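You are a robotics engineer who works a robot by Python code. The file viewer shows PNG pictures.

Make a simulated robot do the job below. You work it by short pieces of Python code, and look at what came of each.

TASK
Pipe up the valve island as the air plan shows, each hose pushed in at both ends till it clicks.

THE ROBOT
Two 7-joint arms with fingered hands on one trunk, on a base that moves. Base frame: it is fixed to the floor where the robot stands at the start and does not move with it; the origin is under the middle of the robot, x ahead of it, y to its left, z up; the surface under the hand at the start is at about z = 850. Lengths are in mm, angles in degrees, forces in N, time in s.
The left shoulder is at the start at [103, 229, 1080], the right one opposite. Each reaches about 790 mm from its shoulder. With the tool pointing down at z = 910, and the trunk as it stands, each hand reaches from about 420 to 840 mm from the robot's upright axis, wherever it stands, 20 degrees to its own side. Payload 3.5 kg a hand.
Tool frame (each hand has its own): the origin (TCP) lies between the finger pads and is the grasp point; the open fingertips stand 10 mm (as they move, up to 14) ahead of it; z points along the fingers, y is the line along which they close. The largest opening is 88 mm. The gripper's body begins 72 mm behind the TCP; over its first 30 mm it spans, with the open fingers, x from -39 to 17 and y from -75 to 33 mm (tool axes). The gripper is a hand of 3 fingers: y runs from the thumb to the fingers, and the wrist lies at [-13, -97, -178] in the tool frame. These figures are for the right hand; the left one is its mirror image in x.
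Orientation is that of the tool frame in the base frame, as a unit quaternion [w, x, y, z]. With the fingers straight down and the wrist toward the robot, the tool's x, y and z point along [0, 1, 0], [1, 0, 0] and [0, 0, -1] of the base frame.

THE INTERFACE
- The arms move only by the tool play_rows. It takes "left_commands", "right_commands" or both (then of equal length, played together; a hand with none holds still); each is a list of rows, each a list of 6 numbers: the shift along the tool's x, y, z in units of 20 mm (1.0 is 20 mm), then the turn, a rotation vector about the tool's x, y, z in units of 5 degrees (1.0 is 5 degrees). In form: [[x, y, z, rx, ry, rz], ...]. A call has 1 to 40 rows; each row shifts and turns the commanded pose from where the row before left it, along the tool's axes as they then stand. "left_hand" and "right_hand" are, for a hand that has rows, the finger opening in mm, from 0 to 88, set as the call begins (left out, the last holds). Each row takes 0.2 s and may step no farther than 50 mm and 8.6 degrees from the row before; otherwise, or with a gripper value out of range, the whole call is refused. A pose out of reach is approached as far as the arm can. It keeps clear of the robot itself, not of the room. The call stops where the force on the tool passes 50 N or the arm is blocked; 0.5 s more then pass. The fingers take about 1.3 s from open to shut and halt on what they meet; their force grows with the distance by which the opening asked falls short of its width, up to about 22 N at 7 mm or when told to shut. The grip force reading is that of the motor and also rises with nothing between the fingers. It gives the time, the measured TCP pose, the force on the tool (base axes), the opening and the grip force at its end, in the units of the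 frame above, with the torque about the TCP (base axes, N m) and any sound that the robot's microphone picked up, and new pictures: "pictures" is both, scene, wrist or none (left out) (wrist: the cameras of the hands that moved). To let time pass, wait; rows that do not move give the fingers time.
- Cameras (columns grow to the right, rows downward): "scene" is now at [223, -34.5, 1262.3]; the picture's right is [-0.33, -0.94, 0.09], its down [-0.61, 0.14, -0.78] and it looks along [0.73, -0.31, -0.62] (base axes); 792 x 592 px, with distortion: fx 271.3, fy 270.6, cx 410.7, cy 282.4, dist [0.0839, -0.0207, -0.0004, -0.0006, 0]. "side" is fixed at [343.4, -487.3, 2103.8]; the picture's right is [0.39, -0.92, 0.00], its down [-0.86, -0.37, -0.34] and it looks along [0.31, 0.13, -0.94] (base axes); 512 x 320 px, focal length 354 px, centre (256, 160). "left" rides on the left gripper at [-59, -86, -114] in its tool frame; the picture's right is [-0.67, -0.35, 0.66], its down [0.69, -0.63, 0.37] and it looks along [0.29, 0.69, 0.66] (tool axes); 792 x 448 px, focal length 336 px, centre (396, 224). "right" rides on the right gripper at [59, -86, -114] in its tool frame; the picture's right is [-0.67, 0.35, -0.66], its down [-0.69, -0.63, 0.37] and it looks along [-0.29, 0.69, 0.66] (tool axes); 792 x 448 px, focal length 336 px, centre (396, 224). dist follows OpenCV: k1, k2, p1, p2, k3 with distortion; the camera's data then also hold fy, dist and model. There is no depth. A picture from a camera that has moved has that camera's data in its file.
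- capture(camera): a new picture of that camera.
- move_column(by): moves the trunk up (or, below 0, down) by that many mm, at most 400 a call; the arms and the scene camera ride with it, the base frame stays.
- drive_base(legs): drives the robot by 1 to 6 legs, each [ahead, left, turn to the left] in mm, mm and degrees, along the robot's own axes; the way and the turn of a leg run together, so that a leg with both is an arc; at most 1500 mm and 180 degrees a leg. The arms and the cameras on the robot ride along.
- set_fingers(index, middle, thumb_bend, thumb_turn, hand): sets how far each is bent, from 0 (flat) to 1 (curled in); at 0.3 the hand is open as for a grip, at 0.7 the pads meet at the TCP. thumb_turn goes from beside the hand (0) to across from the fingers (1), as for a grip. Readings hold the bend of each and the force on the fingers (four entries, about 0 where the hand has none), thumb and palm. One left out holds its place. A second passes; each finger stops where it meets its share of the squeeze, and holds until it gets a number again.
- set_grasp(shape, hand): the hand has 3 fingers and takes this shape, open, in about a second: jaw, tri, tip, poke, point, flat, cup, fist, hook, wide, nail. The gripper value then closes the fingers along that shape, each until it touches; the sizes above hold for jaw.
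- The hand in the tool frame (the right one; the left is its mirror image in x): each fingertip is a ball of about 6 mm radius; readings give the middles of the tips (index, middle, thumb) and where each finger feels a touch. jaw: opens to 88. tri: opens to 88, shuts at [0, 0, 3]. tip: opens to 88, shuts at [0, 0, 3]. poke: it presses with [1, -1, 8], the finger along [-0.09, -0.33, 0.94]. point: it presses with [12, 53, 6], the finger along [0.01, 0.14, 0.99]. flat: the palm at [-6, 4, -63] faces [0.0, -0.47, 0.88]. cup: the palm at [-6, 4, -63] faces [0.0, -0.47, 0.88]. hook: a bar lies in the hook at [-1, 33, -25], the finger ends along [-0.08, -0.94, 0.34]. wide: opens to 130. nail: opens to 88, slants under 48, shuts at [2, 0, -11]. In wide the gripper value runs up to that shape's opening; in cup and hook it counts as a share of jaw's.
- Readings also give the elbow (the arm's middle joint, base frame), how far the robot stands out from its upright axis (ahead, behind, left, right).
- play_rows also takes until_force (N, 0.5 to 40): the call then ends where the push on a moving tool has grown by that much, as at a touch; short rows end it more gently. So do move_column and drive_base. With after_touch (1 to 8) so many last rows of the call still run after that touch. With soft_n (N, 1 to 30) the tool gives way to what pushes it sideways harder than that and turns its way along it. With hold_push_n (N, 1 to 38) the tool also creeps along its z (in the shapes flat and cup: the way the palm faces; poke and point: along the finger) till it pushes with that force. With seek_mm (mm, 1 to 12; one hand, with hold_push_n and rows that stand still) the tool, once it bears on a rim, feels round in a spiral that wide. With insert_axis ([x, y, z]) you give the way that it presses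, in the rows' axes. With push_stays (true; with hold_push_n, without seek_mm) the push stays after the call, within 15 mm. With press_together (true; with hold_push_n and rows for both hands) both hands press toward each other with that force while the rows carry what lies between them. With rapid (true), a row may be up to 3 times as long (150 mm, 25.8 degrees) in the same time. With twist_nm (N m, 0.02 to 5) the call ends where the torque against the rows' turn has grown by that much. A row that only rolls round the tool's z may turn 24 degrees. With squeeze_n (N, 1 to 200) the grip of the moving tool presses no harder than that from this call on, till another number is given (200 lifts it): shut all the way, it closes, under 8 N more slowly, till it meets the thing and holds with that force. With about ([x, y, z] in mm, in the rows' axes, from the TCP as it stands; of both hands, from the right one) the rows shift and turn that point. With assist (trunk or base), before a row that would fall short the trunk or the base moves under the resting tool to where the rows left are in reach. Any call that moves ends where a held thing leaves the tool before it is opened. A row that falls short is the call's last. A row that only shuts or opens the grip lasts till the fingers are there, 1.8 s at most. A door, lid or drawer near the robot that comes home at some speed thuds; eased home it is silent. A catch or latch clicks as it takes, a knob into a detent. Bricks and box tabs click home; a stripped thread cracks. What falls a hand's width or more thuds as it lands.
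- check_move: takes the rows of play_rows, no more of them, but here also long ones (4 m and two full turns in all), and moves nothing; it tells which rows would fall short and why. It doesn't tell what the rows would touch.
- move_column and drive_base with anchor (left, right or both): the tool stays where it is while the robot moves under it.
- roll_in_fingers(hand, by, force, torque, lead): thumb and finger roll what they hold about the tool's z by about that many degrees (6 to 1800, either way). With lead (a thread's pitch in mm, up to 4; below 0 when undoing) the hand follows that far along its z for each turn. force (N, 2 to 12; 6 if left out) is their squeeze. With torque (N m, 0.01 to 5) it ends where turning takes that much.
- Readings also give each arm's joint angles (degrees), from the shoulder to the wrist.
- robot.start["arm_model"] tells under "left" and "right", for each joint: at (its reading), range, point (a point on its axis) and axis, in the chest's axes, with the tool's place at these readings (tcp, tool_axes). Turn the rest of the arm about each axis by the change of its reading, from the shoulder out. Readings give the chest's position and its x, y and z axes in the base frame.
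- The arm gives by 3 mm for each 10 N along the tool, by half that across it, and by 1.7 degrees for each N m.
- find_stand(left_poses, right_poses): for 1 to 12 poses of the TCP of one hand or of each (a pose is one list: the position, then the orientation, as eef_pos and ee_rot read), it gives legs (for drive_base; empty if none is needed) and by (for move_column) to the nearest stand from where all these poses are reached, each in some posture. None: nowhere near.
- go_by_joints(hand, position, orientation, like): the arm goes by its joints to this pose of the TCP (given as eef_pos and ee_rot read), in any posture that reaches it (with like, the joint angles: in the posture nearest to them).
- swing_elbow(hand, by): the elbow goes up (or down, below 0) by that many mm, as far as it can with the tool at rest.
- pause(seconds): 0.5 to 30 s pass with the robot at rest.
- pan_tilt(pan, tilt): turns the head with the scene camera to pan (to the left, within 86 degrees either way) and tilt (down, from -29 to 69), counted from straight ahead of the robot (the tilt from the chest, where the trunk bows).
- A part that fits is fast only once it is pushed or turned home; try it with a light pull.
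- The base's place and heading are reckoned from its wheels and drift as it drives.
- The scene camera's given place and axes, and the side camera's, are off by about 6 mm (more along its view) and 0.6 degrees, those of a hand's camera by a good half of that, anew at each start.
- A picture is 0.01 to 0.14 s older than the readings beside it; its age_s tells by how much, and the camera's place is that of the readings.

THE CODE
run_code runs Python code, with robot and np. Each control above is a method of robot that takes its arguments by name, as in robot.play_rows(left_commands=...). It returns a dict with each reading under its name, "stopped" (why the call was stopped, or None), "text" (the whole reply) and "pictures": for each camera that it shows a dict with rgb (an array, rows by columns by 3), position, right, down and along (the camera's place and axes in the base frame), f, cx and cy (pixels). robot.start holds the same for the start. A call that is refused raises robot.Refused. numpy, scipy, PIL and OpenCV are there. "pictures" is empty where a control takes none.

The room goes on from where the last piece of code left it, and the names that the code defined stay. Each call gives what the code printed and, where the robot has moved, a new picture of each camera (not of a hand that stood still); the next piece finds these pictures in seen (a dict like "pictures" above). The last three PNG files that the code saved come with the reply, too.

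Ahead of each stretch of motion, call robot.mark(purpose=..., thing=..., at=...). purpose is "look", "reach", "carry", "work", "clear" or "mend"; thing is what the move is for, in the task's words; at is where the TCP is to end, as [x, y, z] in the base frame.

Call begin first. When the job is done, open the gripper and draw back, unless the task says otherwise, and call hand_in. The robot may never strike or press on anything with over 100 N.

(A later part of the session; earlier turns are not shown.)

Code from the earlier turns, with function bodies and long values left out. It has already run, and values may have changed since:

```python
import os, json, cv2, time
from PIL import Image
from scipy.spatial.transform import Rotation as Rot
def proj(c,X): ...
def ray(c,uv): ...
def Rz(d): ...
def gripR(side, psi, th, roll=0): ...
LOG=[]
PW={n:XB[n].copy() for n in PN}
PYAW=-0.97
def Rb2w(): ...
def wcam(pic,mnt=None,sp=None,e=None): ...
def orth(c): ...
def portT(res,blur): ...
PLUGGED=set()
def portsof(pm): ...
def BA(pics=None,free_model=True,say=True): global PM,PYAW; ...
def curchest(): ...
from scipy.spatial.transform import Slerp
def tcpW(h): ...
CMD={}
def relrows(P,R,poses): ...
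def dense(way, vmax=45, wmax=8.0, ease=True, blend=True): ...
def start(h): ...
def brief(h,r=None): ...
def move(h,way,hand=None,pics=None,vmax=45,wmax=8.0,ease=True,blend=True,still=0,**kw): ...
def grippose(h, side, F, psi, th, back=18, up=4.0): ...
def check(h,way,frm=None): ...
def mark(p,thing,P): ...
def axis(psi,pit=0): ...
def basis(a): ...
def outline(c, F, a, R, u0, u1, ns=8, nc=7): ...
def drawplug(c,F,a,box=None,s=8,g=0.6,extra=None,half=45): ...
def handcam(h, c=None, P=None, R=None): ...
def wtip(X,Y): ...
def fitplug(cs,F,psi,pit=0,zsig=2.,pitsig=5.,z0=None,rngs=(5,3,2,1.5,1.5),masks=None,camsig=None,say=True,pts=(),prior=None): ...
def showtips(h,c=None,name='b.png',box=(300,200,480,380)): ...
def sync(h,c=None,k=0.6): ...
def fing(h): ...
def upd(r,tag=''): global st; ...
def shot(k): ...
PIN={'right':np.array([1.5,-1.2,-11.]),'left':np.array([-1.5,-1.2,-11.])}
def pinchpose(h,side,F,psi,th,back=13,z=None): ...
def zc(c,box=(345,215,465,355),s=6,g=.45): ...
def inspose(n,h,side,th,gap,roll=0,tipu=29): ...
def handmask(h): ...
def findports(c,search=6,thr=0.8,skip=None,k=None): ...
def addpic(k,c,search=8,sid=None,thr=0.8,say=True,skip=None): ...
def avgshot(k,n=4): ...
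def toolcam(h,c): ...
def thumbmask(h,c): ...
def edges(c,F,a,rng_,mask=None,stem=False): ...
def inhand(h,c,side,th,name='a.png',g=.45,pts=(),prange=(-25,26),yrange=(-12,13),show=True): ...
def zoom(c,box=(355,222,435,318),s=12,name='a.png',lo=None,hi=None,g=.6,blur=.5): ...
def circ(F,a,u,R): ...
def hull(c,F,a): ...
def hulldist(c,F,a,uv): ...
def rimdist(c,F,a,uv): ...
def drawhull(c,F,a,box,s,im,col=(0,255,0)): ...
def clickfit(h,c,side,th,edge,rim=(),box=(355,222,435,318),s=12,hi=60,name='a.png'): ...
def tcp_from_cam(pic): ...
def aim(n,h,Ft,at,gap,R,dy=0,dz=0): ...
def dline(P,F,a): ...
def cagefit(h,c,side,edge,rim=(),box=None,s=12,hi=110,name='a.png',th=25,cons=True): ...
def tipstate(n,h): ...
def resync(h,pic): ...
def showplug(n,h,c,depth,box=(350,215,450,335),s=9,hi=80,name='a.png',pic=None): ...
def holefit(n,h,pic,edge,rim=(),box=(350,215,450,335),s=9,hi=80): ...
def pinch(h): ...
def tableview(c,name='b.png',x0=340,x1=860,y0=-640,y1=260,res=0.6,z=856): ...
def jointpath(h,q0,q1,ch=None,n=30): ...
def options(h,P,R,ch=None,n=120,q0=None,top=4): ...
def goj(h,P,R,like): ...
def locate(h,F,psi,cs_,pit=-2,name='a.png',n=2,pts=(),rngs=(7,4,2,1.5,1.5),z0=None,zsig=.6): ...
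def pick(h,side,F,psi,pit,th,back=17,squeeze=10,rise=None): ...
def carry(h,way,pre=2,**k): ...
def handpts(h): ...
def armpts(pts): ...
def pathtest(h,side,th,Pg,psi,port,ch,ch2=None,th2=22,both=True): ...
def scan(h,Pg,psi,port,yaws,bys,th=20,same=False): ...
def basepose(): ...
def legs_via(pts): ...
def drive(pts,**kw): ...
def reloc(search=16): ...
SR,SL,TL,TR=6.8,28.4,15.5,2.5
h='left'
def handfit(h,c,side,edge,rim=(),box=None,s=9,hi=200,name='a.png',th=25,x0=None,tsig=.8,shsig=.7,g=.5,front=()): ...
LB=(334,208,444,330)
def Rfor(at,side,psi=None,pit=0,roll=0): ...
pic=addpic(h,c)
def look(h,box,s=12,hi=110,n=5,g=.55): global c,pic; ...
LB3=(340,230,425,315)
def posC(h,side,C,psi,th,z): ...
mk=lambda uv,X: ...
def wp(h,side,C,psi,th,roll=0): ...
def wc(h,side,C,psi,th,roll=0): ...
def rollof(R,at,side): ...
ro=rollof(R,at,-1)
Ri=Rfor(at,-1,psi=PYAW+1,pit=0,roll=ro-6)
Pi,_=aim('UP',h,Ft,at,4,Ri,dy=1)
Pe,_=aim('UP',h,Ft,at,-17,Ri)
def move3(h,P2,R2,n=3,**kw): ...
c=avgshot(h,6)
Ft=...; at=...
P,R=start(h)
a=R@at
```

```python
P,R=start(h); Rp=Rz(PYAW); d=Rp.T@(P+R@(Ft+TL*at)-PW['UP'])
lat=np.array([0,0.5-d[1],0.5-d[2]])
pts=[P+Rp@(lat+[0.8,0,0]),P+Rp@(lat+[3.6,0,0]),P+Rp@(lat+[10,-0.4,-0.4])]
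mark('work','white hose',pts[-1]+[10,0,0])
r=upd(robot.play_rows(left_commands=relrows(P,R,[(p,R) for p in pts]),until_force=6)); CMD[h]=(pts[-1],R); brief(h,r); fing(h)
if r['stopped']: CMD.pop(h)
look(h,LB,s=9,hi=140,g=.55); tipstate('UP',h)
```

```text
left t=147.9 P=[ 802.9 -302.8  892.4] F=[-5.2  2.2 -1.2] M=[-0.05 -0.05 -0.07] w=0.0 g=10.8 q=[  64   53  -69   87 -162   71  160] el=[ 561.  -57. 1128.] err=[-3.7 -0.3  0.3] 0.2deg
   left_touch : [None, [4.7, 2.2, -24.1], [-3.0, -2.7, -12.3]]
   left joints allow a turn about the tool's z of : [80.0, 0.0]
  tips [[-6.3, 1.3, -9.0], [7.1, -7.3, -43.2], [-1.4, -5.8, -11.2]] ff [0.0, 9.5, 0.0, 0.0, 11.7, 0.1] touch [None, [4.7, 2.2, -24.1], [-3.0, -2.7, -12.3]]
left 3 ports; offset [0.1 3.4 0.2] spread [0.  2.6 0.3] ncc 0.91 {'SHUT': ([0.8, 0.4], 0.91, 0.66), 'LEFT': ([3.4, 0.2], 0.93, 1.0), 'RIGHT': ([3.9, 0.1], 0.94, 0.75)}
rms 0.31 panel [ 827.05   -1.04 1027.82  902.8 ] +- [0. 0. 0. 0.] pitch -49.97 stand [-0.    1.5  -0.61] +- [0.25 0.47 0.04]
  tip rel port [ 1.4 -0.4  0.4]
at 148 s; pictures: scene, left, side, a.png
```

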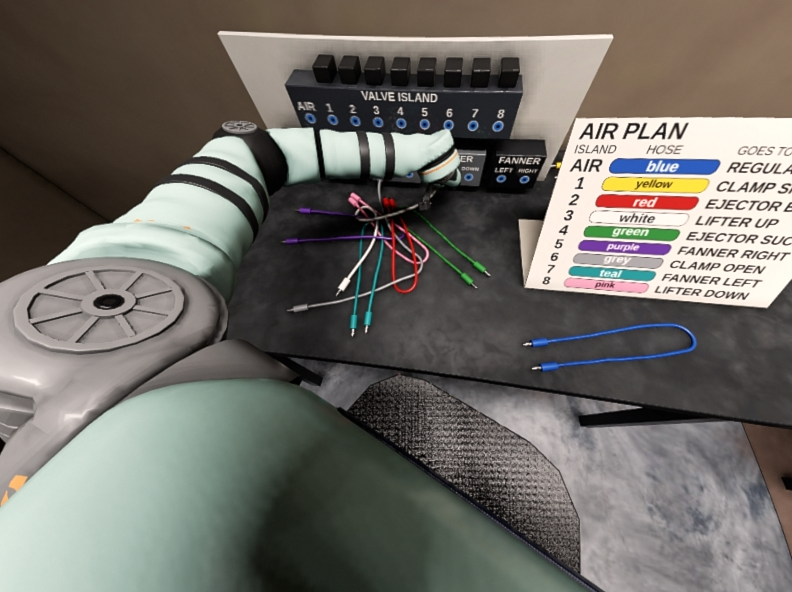

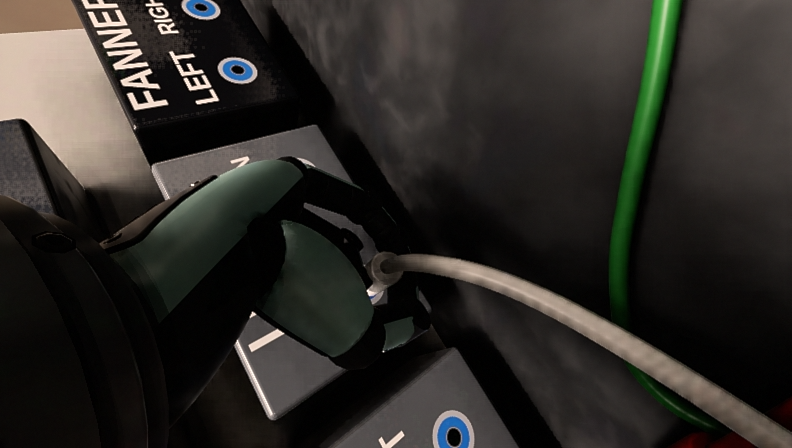

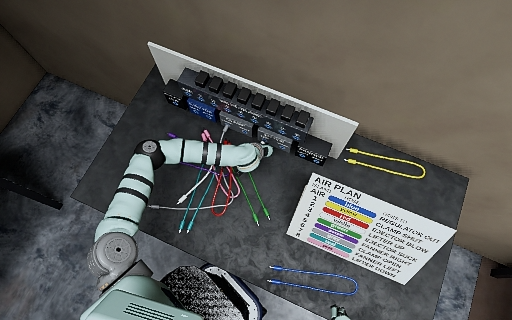

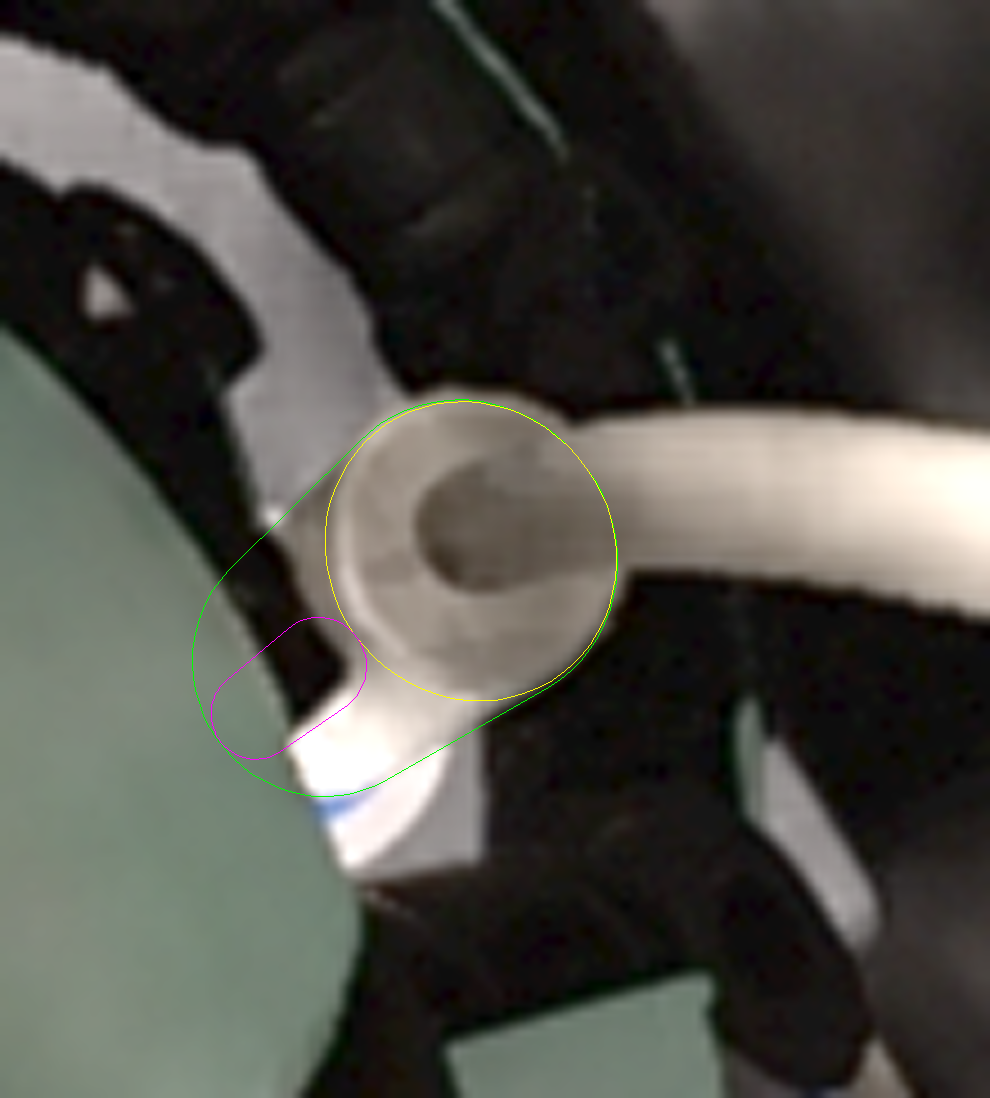

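```python
c=avgshot(h,8); cw=wcam(pic)
Ft,at=handfit(h,c,-1,[(280,518),(320,475),(365,422),(410,395),(460,386),(530,400),(625,590),(590,655),(540,692),(470,730),(410,765),(370,790),(325,800)],[(338,500),(342,580),(380,645),(440,682),(510,688),(575,660),(622,590),(368,425),(412,397),(470,388),(535,403)],LB,s=9,hi=140,x0=np.r_[gripR(-1,0,25)@[18,0,-12],-30,0,0,0],tsig=1.2,g=.55,name='b.png')
P,R=tcp_from_cam(pic); a=R@at; print('world axis',a, np.degrees(np.arctan2(a[1],a[0])),np.degrees(np.arcsin(a[2]))); print(Rz(-PYAW)@(P+R@(Ft+TL*at)-PW['UP']))
B5=(350,268,400,318); im=zoom(c,B5,20,None,hi=255,g=.8,blur=.3)
for rr in (3.5,8,11):
    pts=circ(PW['UP'],axis(PYAW),0,rr); cv2.polylines(im,[((proj(cw,pts)-B5[:2])*20).astype(np.int32)],True,(0,255,255),1)
Image.fromarray(drawhull(cw,P+R@Ft,a,B5,20,im)).save('a.png')
print('view dir',ray(cw,proj(cw,PW['UP'])[0]))
r=upd(robot.pause(seconds=.5)); brief(h,r)
```

```text
front [ 11.4   7.8 -11.8] +- [0.6 0.5 0.5] yaw -30.6+-0.4 theta 34.2+-0.8 shift [0.3 0.1] tip [22.3 15.6 -4. ] +- [0.6 0.5 0.7]
  res [-0.6 -0.2  1.1  0.4 -0.2 -0.2  0.3  0.5  0.7 -0.4 -0.8 -0.1  0.4 -0.8 -0.3  0.3  0.1 -0.1 -0.1  0.   1.   0.4 -0.3 -0.2  0.4  0.1 -0.2  1.7] touch along [13.7, 15.6]
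world axis [ 0.99 -0.08 -0.07] -4.8155795728381 -4.263775583784012
[0.35 1.14 1.65]
view dir [ 0.92 -0.13 -0.36]
left t=148.4 P=[ 802.8 -303.1  892.5] F=[-5.5  1.1 -1.4] M=[-0.01 -0.1  -0.1 ] w=0.0 g=10.3 q=[  64   53  -69   87 -163   71  160] el=[ 561.  -57. 1128.] err=[-1.8 -0.8  0.1] 0.2deg
   left_mean force : [-5.12, 1.41, -0.22]
   left_touch : [None, [5.1, 2.3, -24.5], [-3.1, -3.2, -12.0]]
   right_mean force : [-0.35, -0.09, -0.1]
at 148 s; pictures: scene, side, b.png, a.png
```

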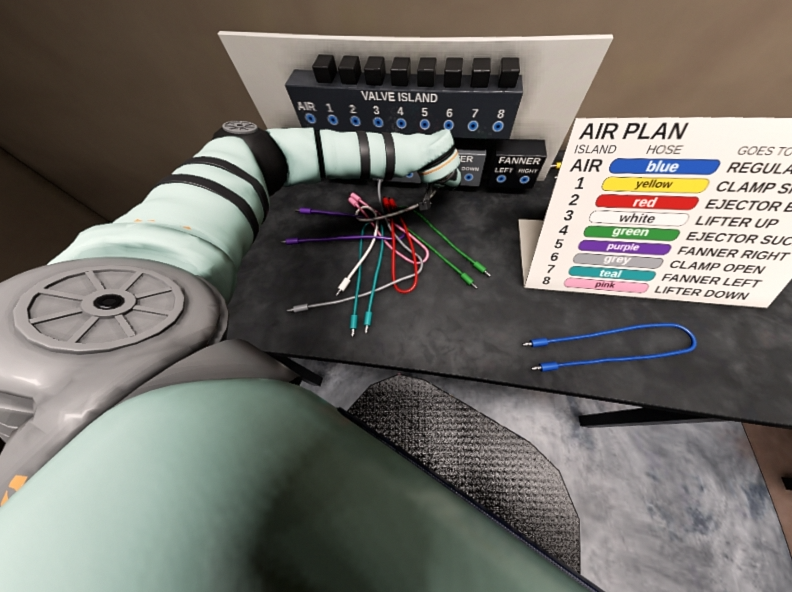

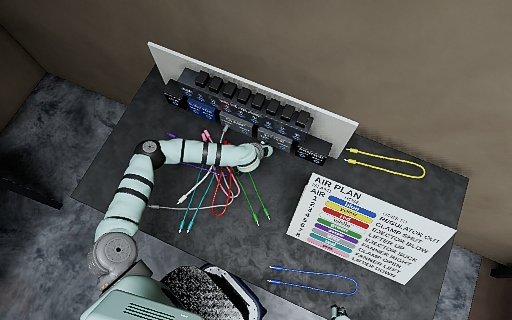

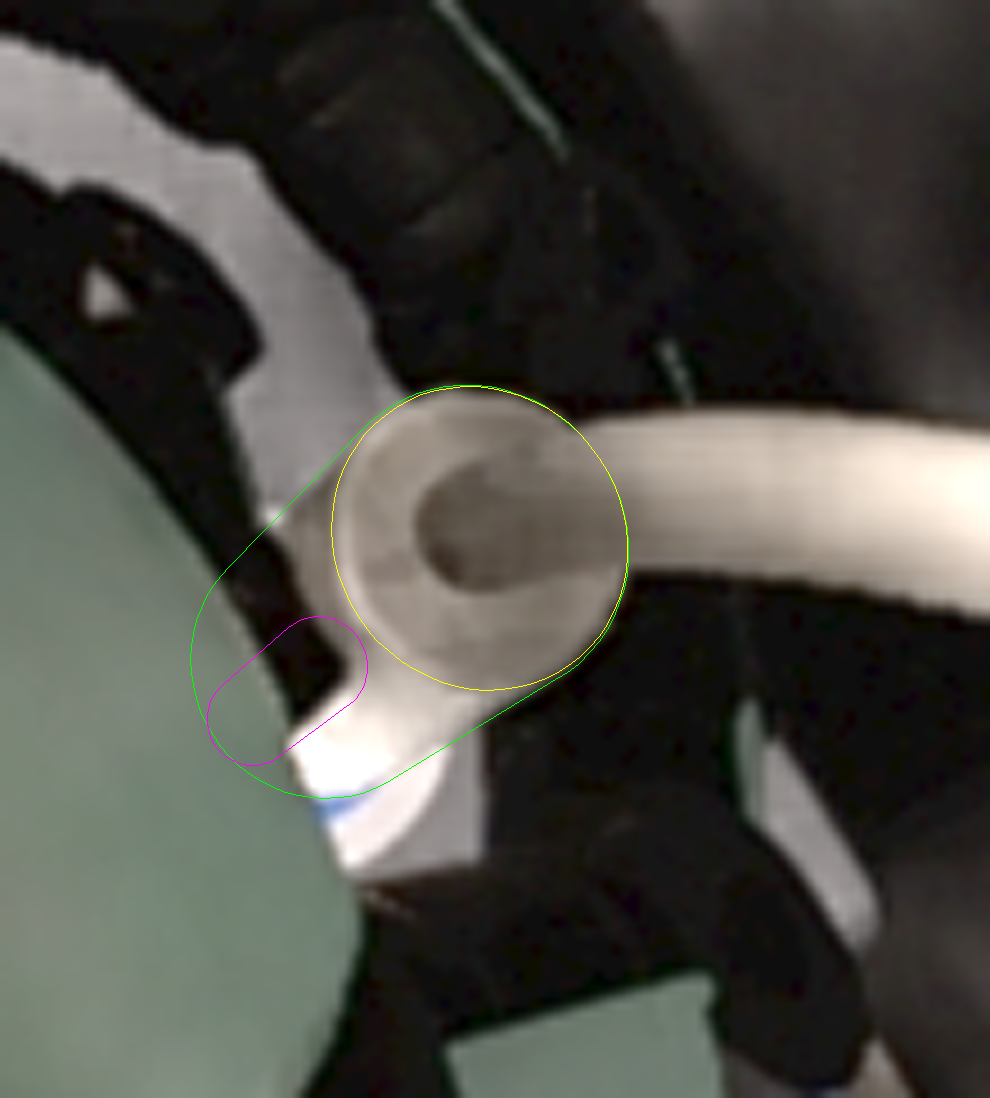

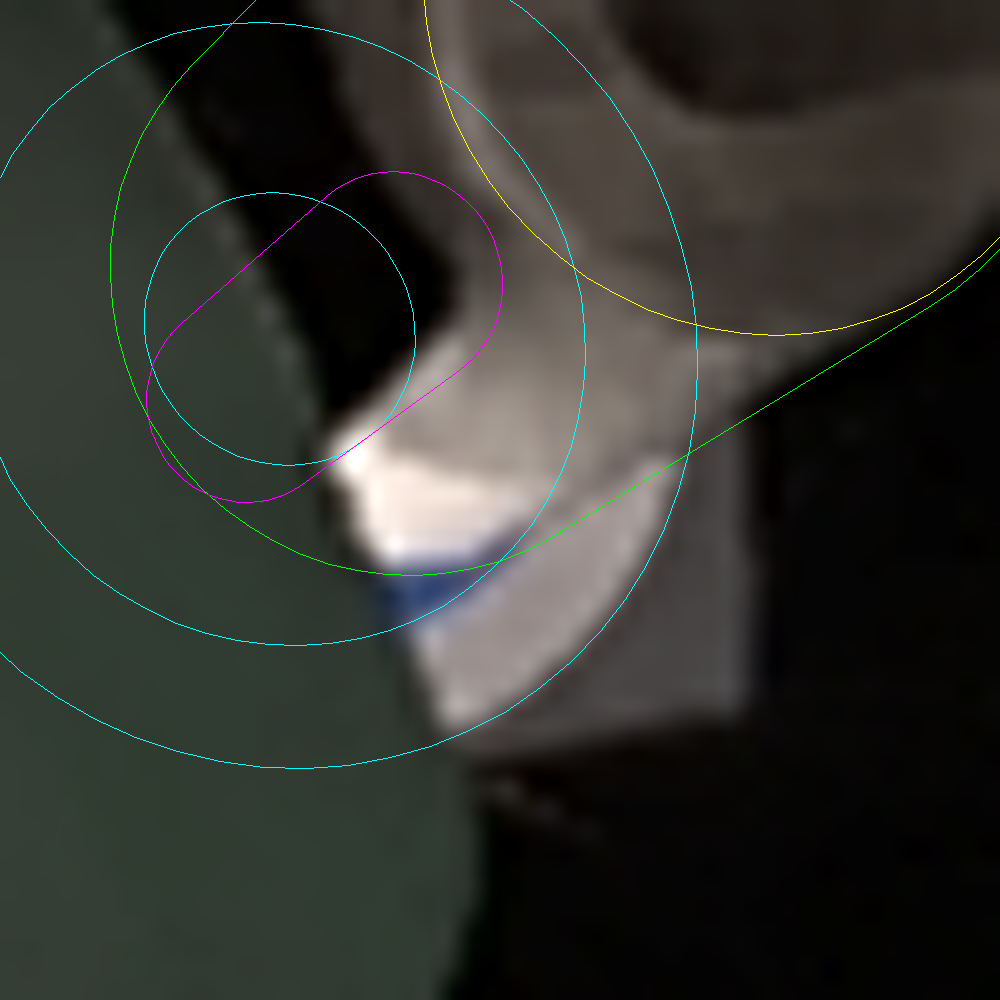

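```python
P,R=start(h); 
# commanded pose is about 2 mm ahead of the measured one
pts=[P+Rp@np.array([3.5*i,-0.35*i,-0.35*i]) for i in (1,2,3)]
r=upd(robot.play_rows(left_commands=relrows(P,R,[(p,R) for p in pts]),until_force=10)); CMD[h]=(pts[-1],R); brief(h,r); fing(h)
if r['stopped']: CMD.pop(h)
look(h,LB,s=9,hi=140,g=.55); tipstate('UP',h)
```

```text
left t=149.4 P=[ 812.7 -303.4  891.3] F=[-9.8  2.4 -1.5] M=[-0.04 -0.13 -0.09] w=0.0 g=9.3 q=[  65   52  -69   84 -161   69  159] el=[ 562.  -62. 1124.] err=[-2.4  0.1 -0. ] 0.2deg
   left_touch : [None, [4.5, 2.7, -23.0], [-3.4, -3.2, -12.8]]
   left joints allow a turn about the tool's z of : [80.0, 0.0]
  tips [[-6.3, 1.3, -9.0], [7.1, -7.3, -43.2], [-3.0, -6.2, -10.9]] ff [0.0, 9.1, 0.1, 0.0, 10.9, 0.1] touch [None, [4.5, 2.7, -23.0], [-3.4, -3.2, -12.8]]
left 2 ports; offset [-0.  -0.2 -0.8] spread [0.  0.1 0. ] ncc 0.91 {'SHUT': ([-0.4, -0.8], 0.91, 0.58), 'LEFT': ([-0.1, -0.8], 0.92, 1.0)}
rms 0.31 panel [ 827.05   -1.04 1027.82  902.8 ] +- [0. 0. 0. 0.] pitch -49.97 stand [-0.02  1.52 -0.61] +- [0.25 0.47 0.04]
  tip rel port [ 8.7 -0.2  0.4]
at 149 s; pictures: scene, left, side, a.png
```

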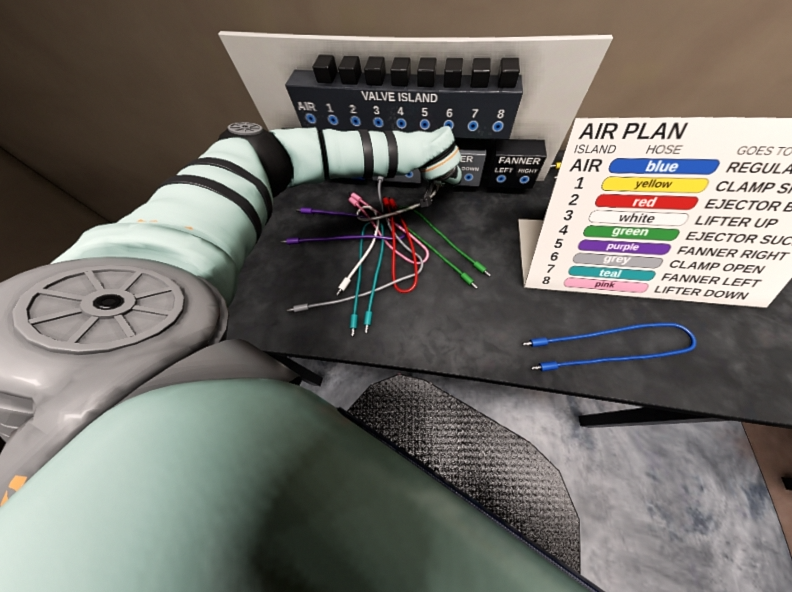

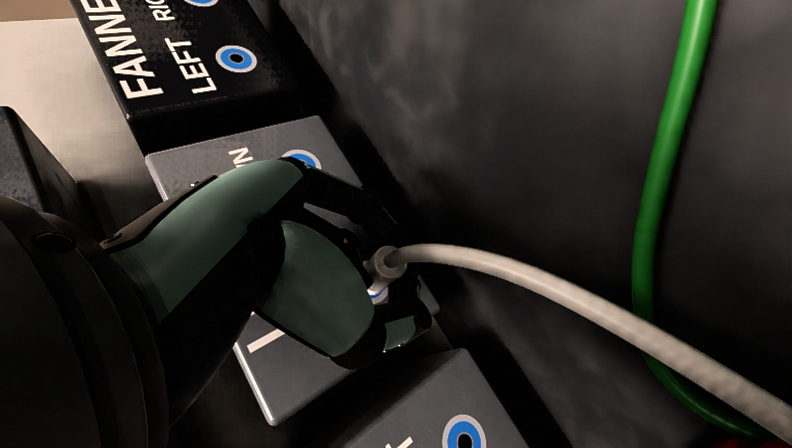

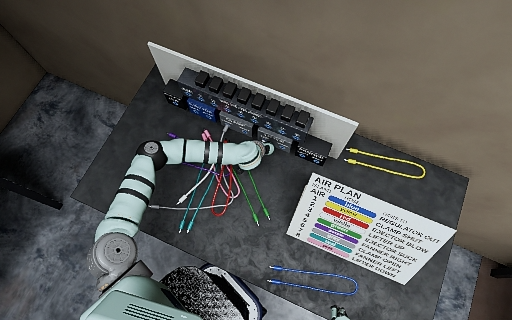

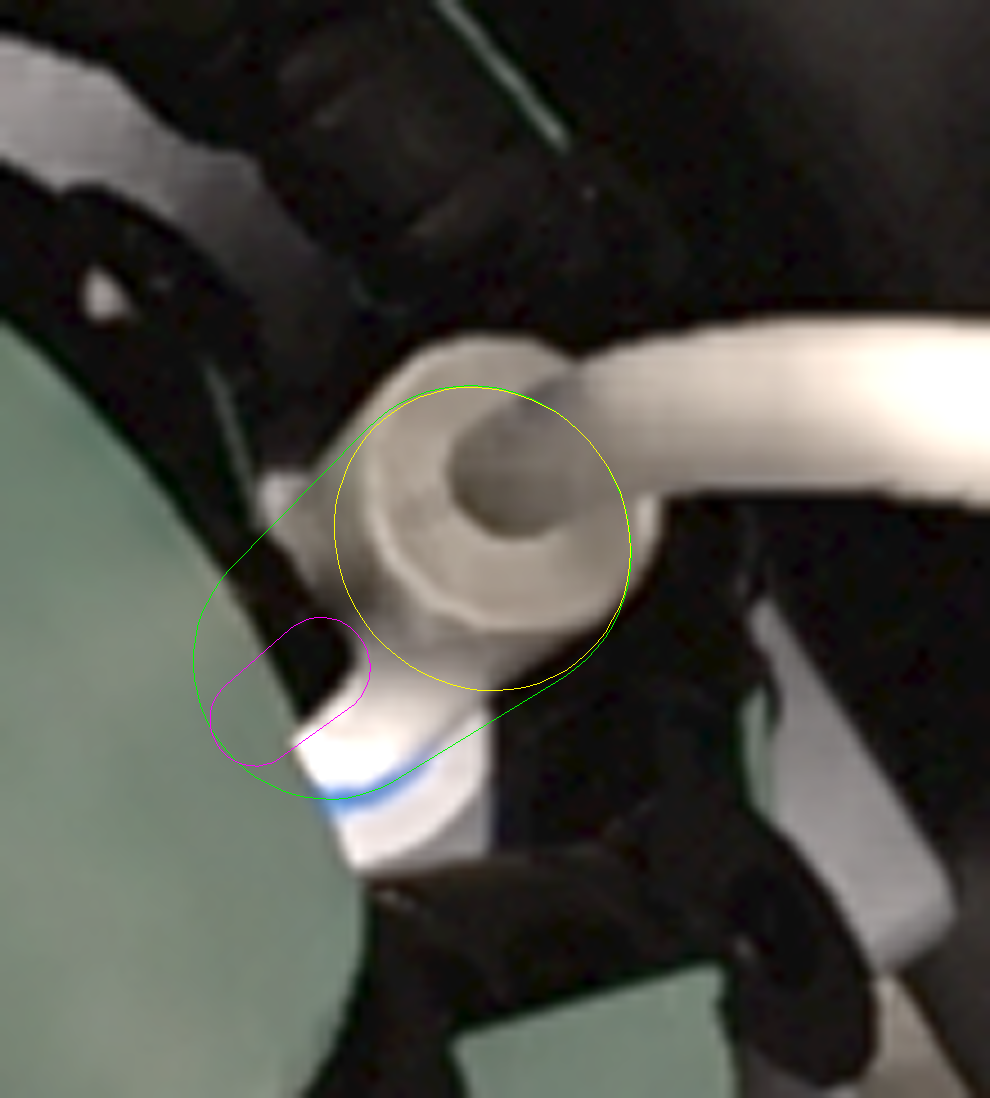

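```python
Pm=start(h)[0]; P,R=start(h)
pts=[P+Rp@np.array([2.2*i,0,0]) for i in (1,2,3)]
r=upd(robot.play_rows(left_commands=relrows(P,R,[(p,R) for p in pts]),until_force=8)); CMD[h]=(pts[-1],R); brief(h,r); fing(h)
if r['stopped']: CMD.pop(h)
look(h,LB,s=9,hi=140,g=.55); tipstate('UP',h)
```

```text
left t=150.7 P=[ 813.4 -304.   890.8] F=[-9.4  2.4 -0.7] M=[ 0.   -0.15 -0.31] w=0.0 g=13.5 q=[  64   52  -69   84 -162   69  158] el=[ 557.  -62. 1125.] err=[-7.  -0.6 -0.8] 0.5deg
  STOPPED: stopped in row 3 (left hand): the force on the tool changed by as much as was asked; the commanded pose now lies on the row's line, as far along as the tool got
   left_touch : [None, [15.1, 25.4, -21.1], [-2.7, -2.4, -11.9]]
   left joints allow a turn about the tool's z of : [80.0, 0.0]
   stopped in row 3 (left hand) : the force on the tool changed by as much as was asked; the commanded pose now lies on the row's line, as far along as the tool got
  tips [[-6.3, 1.3, -9.0], [7.2, -5.1, -44.7], [-1.9, -6.5, -10.9]] ff [0.1, 17.5, 0.0, 0.1, 9.8, 0.1] touch [None, [15.1, 25.4, -21.1], [-2.7, -2.4, -11.9]]
left 2 ports; offset [ 0.   1.4 -0.6] spread [0.  0.9 0.1] ncc 0.91 {'SHUT': ([0.6, -0.5], 0.94, 0.52), 'LEFT': ([2.3, -0.7], 0.91, 1.0)}
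rms 0.3 panel [ 827.05   -1.04 1027.82  902.8 ] +- [0. 0. 0. 0.] pitch -49.97 stand [-0.09  1.53 -0.61] +- [0.24 0.47 0.04]
  tip rel port [ 9.2 -0.9  0.1]
at 151 s; pictures: scene, side, a.png
```

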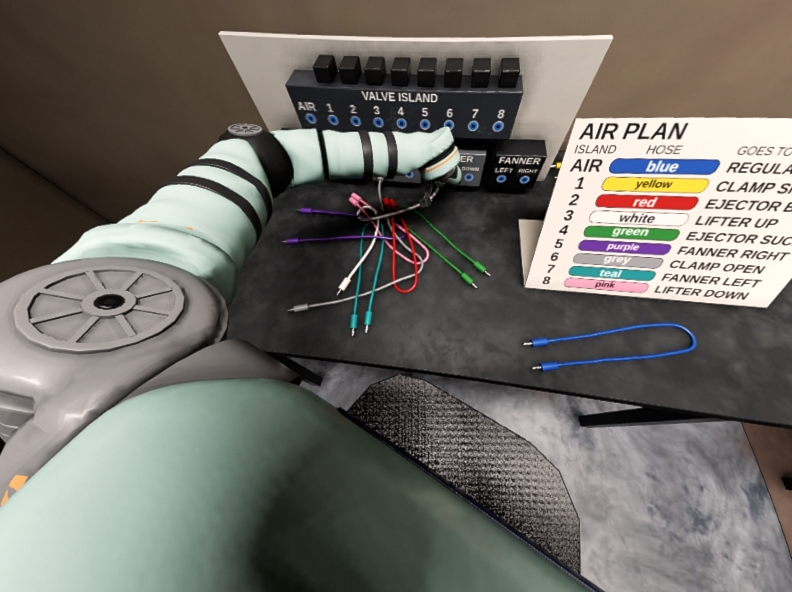

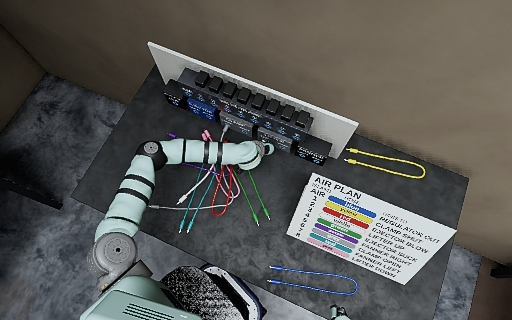

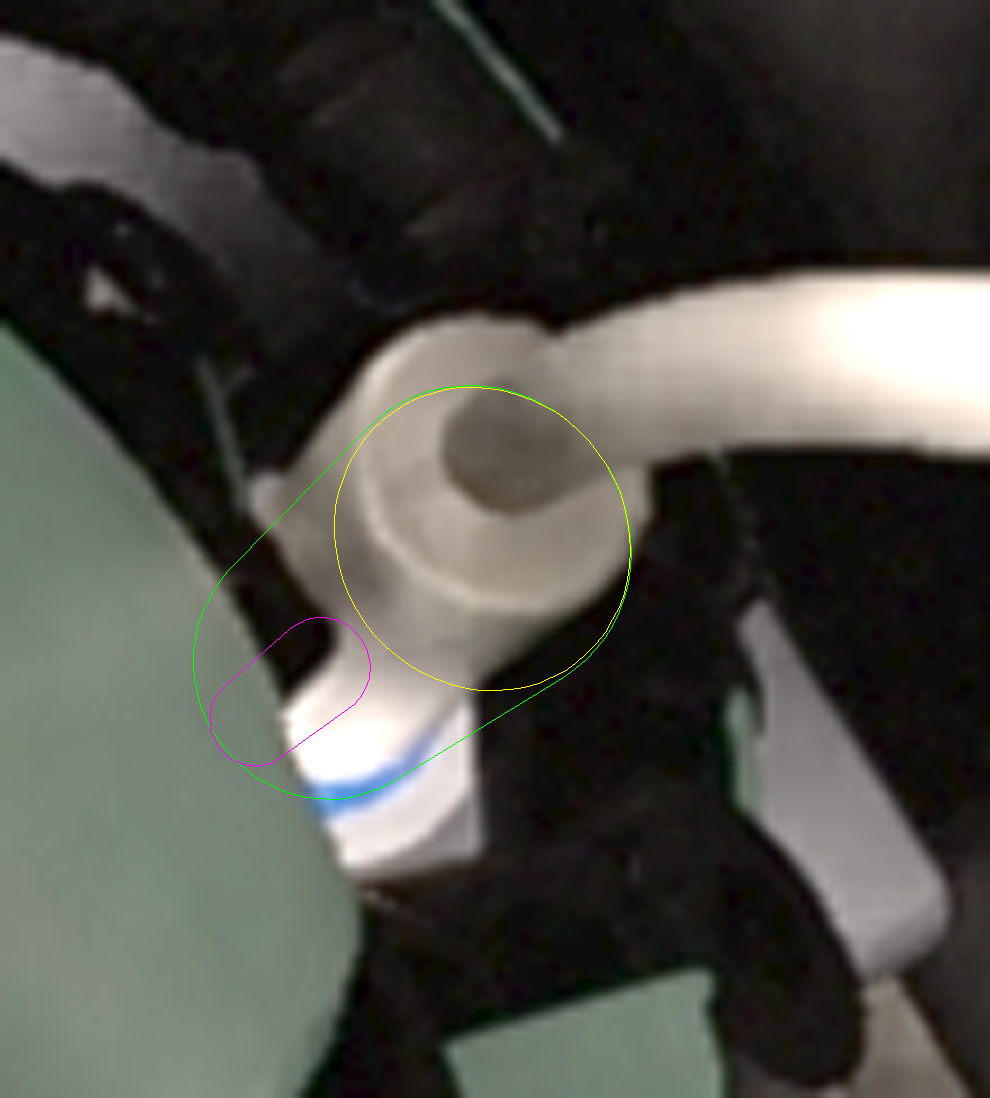

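```python
print([ (r_.get('heard'),r_['t']) for t_,r_ in LOG if 'heard' in r_])
SR=7.0
c=avgshot(h,6); pic['c']['rgb']=c['rgb']
Fw,aw=holefit('UP',h,pic,[(290,472),(330,420),(365,362),(420,322),(480,312),(540,328),(648,510),(620,570),(470,695),(425,745),(380,777),(325,787)],[(358,400),(362,480),(395,555),(450,597),(520,608),(590,588),(648,510),(420,324),(480,314)],box=LB,s=9,hi=140)
```

```text
[('thud', 18.4), ('snap', 59.6)]
front [-4.71  0.68  0.84] tip [10.79  0.6   1.11] yaw -0.3 pitch 1.0 [-0.7 -0.7  1.5  0.7  0.2 -0.6  0.5  0.4 -1.9  0.1  0.4  0.7 -0.  -1.2  0.6  0.9 -0.1 -0.1  0.7  0.6 -0.2  0.8  1.2]
at 151 s; pictures: a.png
```

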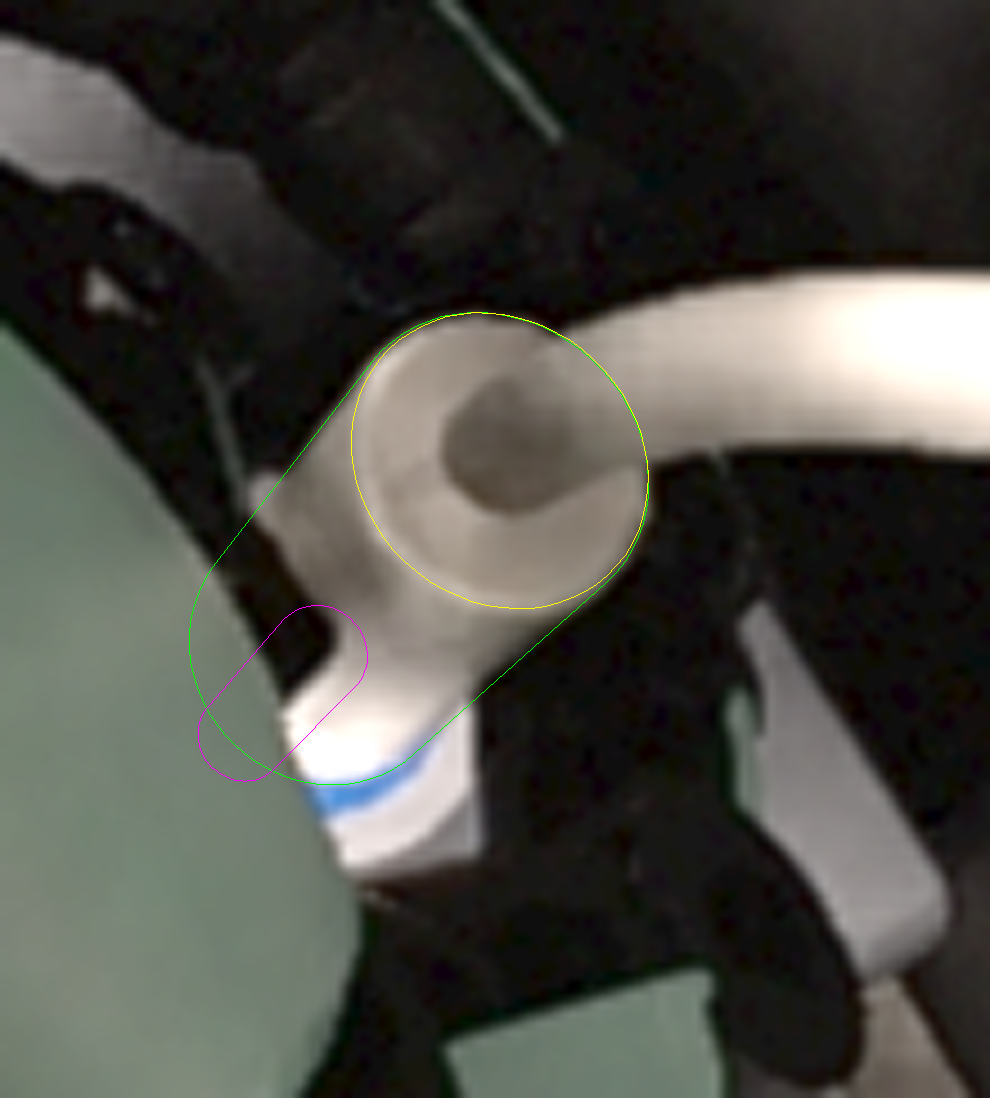

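```python
def repinch(n,h,side,gap,th=24,roll=0,back=20):
    R2=gripR(side,PYAW,th,roll); return PW[n]+Rz(PYAW)@[-gap-back,0,0]-R2@PIN[h],R2
P,R=start(h); P2,R2=repinch('UP',h,-1,4.7,24,12); print(P2-P,check(h,[(P2,R2)]))
poses=[(P+[-1,0,0.5],R),(P+[-2,0,1.5],R)]; poses+=dense([poses[-1],(P2,R2)],5,8)
mark('work','white hose',P2)
r=upd(robot.play_rows(left_commands=relrows(P,R,poses),left_hand=24)); CMD[h]=(P2,R2); brief(h,r); fing(h)
if r['stopped']: CMD.pop(h)
look(h,LB,s=9,hi=140,g=.55); _=showplug('UP',h,c,10.8,LB,hi=140,pic=pic)
```

```text
[ -7.7 -11.    2.5] ('every row is in reach', 4)
left t=152.6 P=[ 809.1 -314.1  894.7] F=[-0.9 -0.2 -0.3] M=[ 0.   -0.02  0.01] w=25.7 g=0.1 q=[  62   55  -60   74 -116   57  117] el=[ 555.  -44. 1127.] err=[2.5 0.1 1.4] 0.8deg
   left joints allow a turn about the tool's z of : [60.0, -40.0]
  tips [[-0.4, 18.0, -10.6], [8.3, -3.2, -39.5], [-1.1, -19.4, -11.8]] ff [0.1, 0.0, 0.0, 0.0, 0.1, 0.1] touch None
left 2 ports; offset [-0.1 -3.4 -0.7] spread [0.  0.8 0.4] ncc 0.91 {'8': ([-2.6, -0.3], 0.91, 0.64), 'RIGHT': ([-4.2, -1.1], 0.92, 1.0)}
rms 0.3 panel [ 827.05   -1.04 1027.82  902.8 ] +- [0. 0. 0. 0.] pitch -49.97 stand [-0.07  1.54 -0.6 ] +- [0.23 0.46 0.04]
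at 153 s; pictures: scene, left, side, a.png
```

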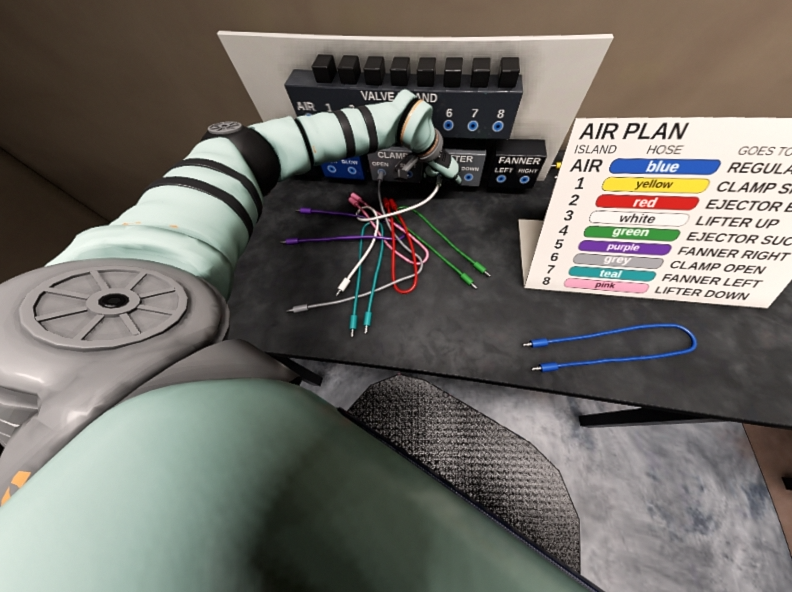

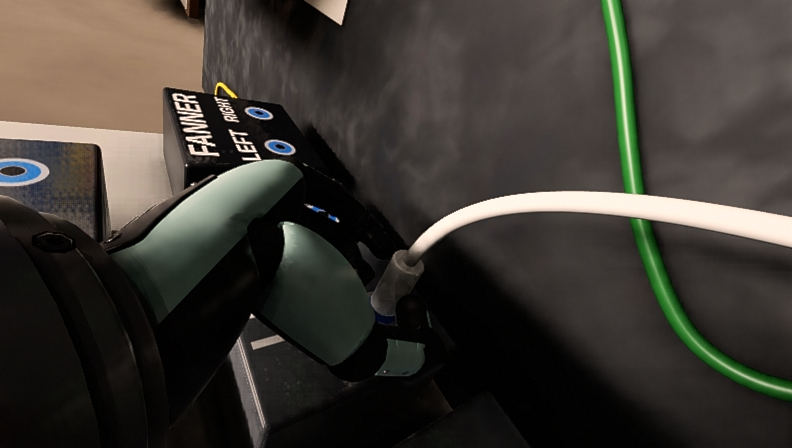

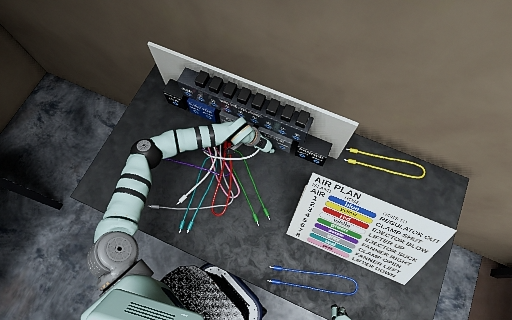

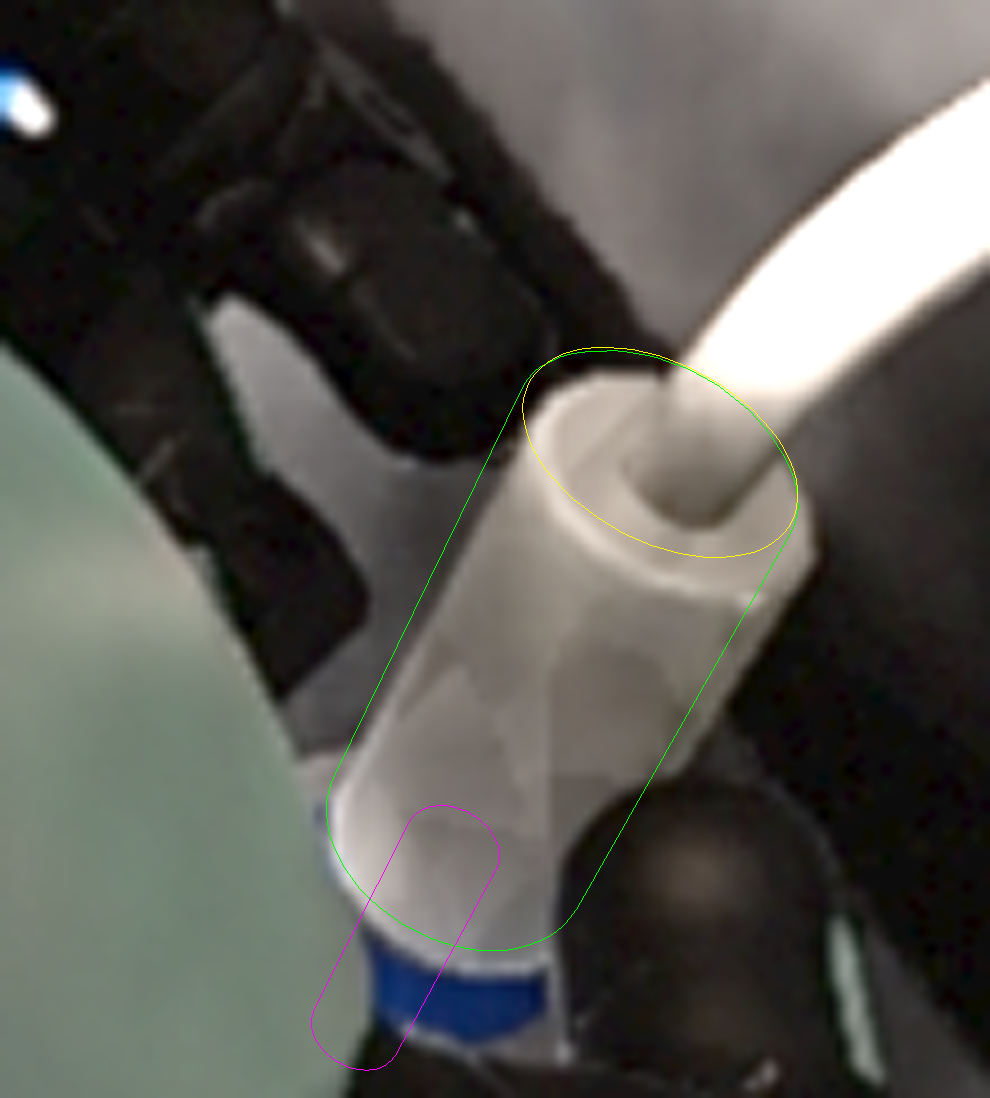

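```python
P2,R2=repinch('UP',h,-1,4.0,24,12); P2=P2+[0,0.9,0]; P,R=start(h); print(P2-P)
r=upd(robot.play_rows(left_commands=relrows(P,R,[(P2,R2)])+[[0]*6],left_hand=0,squeeze_n=15)); CMD[h]=(P2,R2); brief(h); fing(h)
def push(n,h,dist,step=2,uf=18,lat=(0,0)):
    P,R=start(h); Rp=Rz(PYAW); k=int(np.ceil(dist/step)); pts=[P+Rp@np.array([dist*i/k,lat[0]*min(1,i/2),lat[1]*min(1,i/2)]) for i in range(1,k+1)]
    r=upd(robot.play_rows(**{h+'_commands':relrows(P,R,[(p,R) for p in pts])},until_force=uf)); CMD[h]=(pts[-1],R); brief(h,r); fing(h)
    if r['stopped']: CMD.pop(h)
    return r
r=push('UP',h,11,lat=(-0.7,0))
```

```text
[-1.89  0.49 -0.61]
left t=153.4 P=[ 807.1 -314.4  893.2] F=[-0.3  0.   0.2] M=[-0.03 -0.01  0.01] w=14.0 g=1.3 q=[  62   55  -60   75 -117   56  117] el=[ 556.  -42. 1125.] err=[-0.2 -1.1 -0.1] 0.3deg
  tips [[-2.3, 10.3, -9.5], [8.3, -3.2, -39.5], [-1.2, -15.3, -10.5]] ff [0.7, 0.1, 0.1, 0.0, 0.0, 0.0] touch [[-2.4, 5.3, -10.1], None, None]
left t=155.1 P=[ 816.  -315.4  892. ] F=[-10.    0.5   0.5] M=[-0.01 -0.1  -0.03] w=7.8 g=14.9 q=[  63   54  -60   72 -115   57  114] el=[ 558.  -51. 1129.] err=[-2.3 -1.2 -1.3] 0.3deg
   left_touch : [[-1.4, 4.2, -11.5], None, [-2.9, -9.8, -12.5]]
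   left joints allow a turn about the tool's z of : [50.0, -40.0]
   heard : snap
  tips [[-2.8, 7.1, -10.4], [7.8, -1.9, -49.1], [-3.2, -13.2, -12.0]] ff [15.0, 0.1, 0.0, 0.0, 14.7, 0.0] touch [[-1.4, 4.2, -11.5], None, [-2.9, -9.8, -12.5]]
at 155 s; pictures: scene, left, side
```

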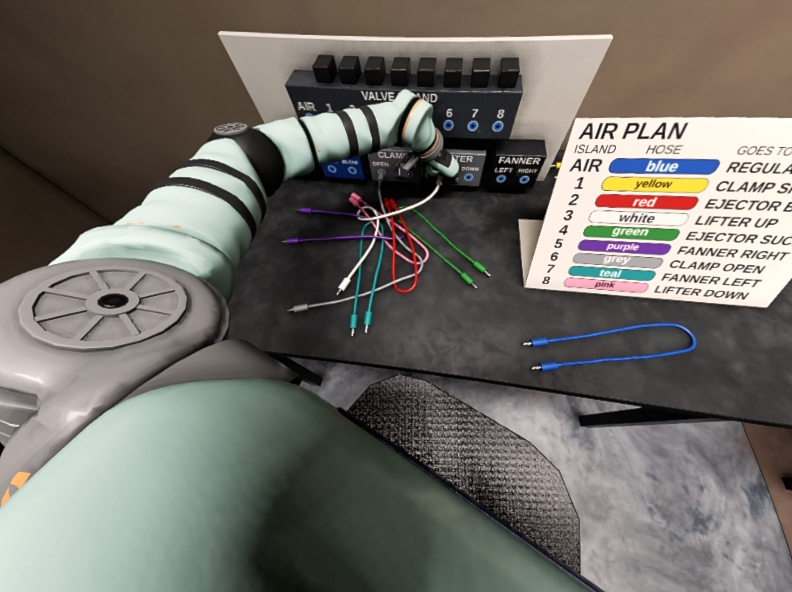

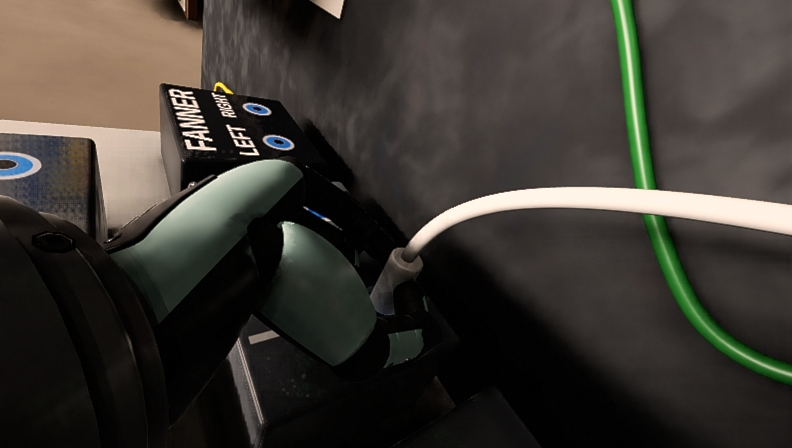

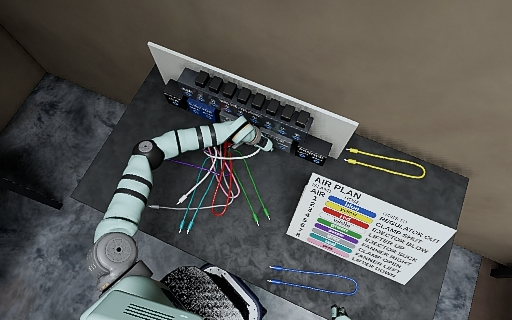

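```python
def pull(h,d=7.5):
    P,R=start(h); Rp=Rz(PYAW); pts=[P+Rp@np.array([-d*u,0,0]) for u in (.4,.8,1,1)]
    r=upd(robot.play_rows(**{h+'_commands':relrows(P,R,[(p,R) for p in pts])})); CMD[h]=(pts[-1],R); brief(h,r); fing(h); return r
r=pull(h,8)
look(h,LB,s=9,hi=140,g=.55); _=showplug('UP',h,c,15.5,LB,hi=140,pic=pic)
PLUGGED.add('UP')
```

```text
left t=156.0 P=[ 811.9 -315.5  890.7] F=[3.7 0.4 0. ] M=[-0.05  0.03 -0.01] w=7.2 g=15.0 q=[  62   54  -60   74 -116   57  116] el=[ 555.  -45. 1123.] err=[ 1.6 -1.4 -2.6] 0.2deg
   left_touch : [[-1.9, 4.3, -10.3], None, [-2.2, -9.5, -11.8]]
   left joints allow a turn about the tool's z of : [60.0, -40.0]
  tips [[-2.8, 7.1, -10.4], [7.8, -1.9, -49.1], [-1.7, -13.7, -12.4]] ff [12.2, 0.1, 0.0, 0.0, 13.3, 0.0] touch [[-1.9, 4.3, -10.3], None, [-2.2, -9.5, -11.8]]
left 3 ports; offset [-0.  -0.4 -0.6] spread [0. 0. 0.] ncc 0.91 {'8': ([-0.5, -0.7], 0.91, 0.56), 'LEFT': ([-0.4, -0.6], 0.95, 0.41), 'RIGHT': ([-0.4, -0.6], 0.94, 1.0)}
rms 0.3 panel [ 827.05   -1.04 1027.82  902.8 ] +- [0. 0. 0. 0.] pitch -49.97 stand [-0.08  1.57 -0.6 ] +- [0.23 0.46 0.04]
at 156 s; pictures: scene, side, a.png
```

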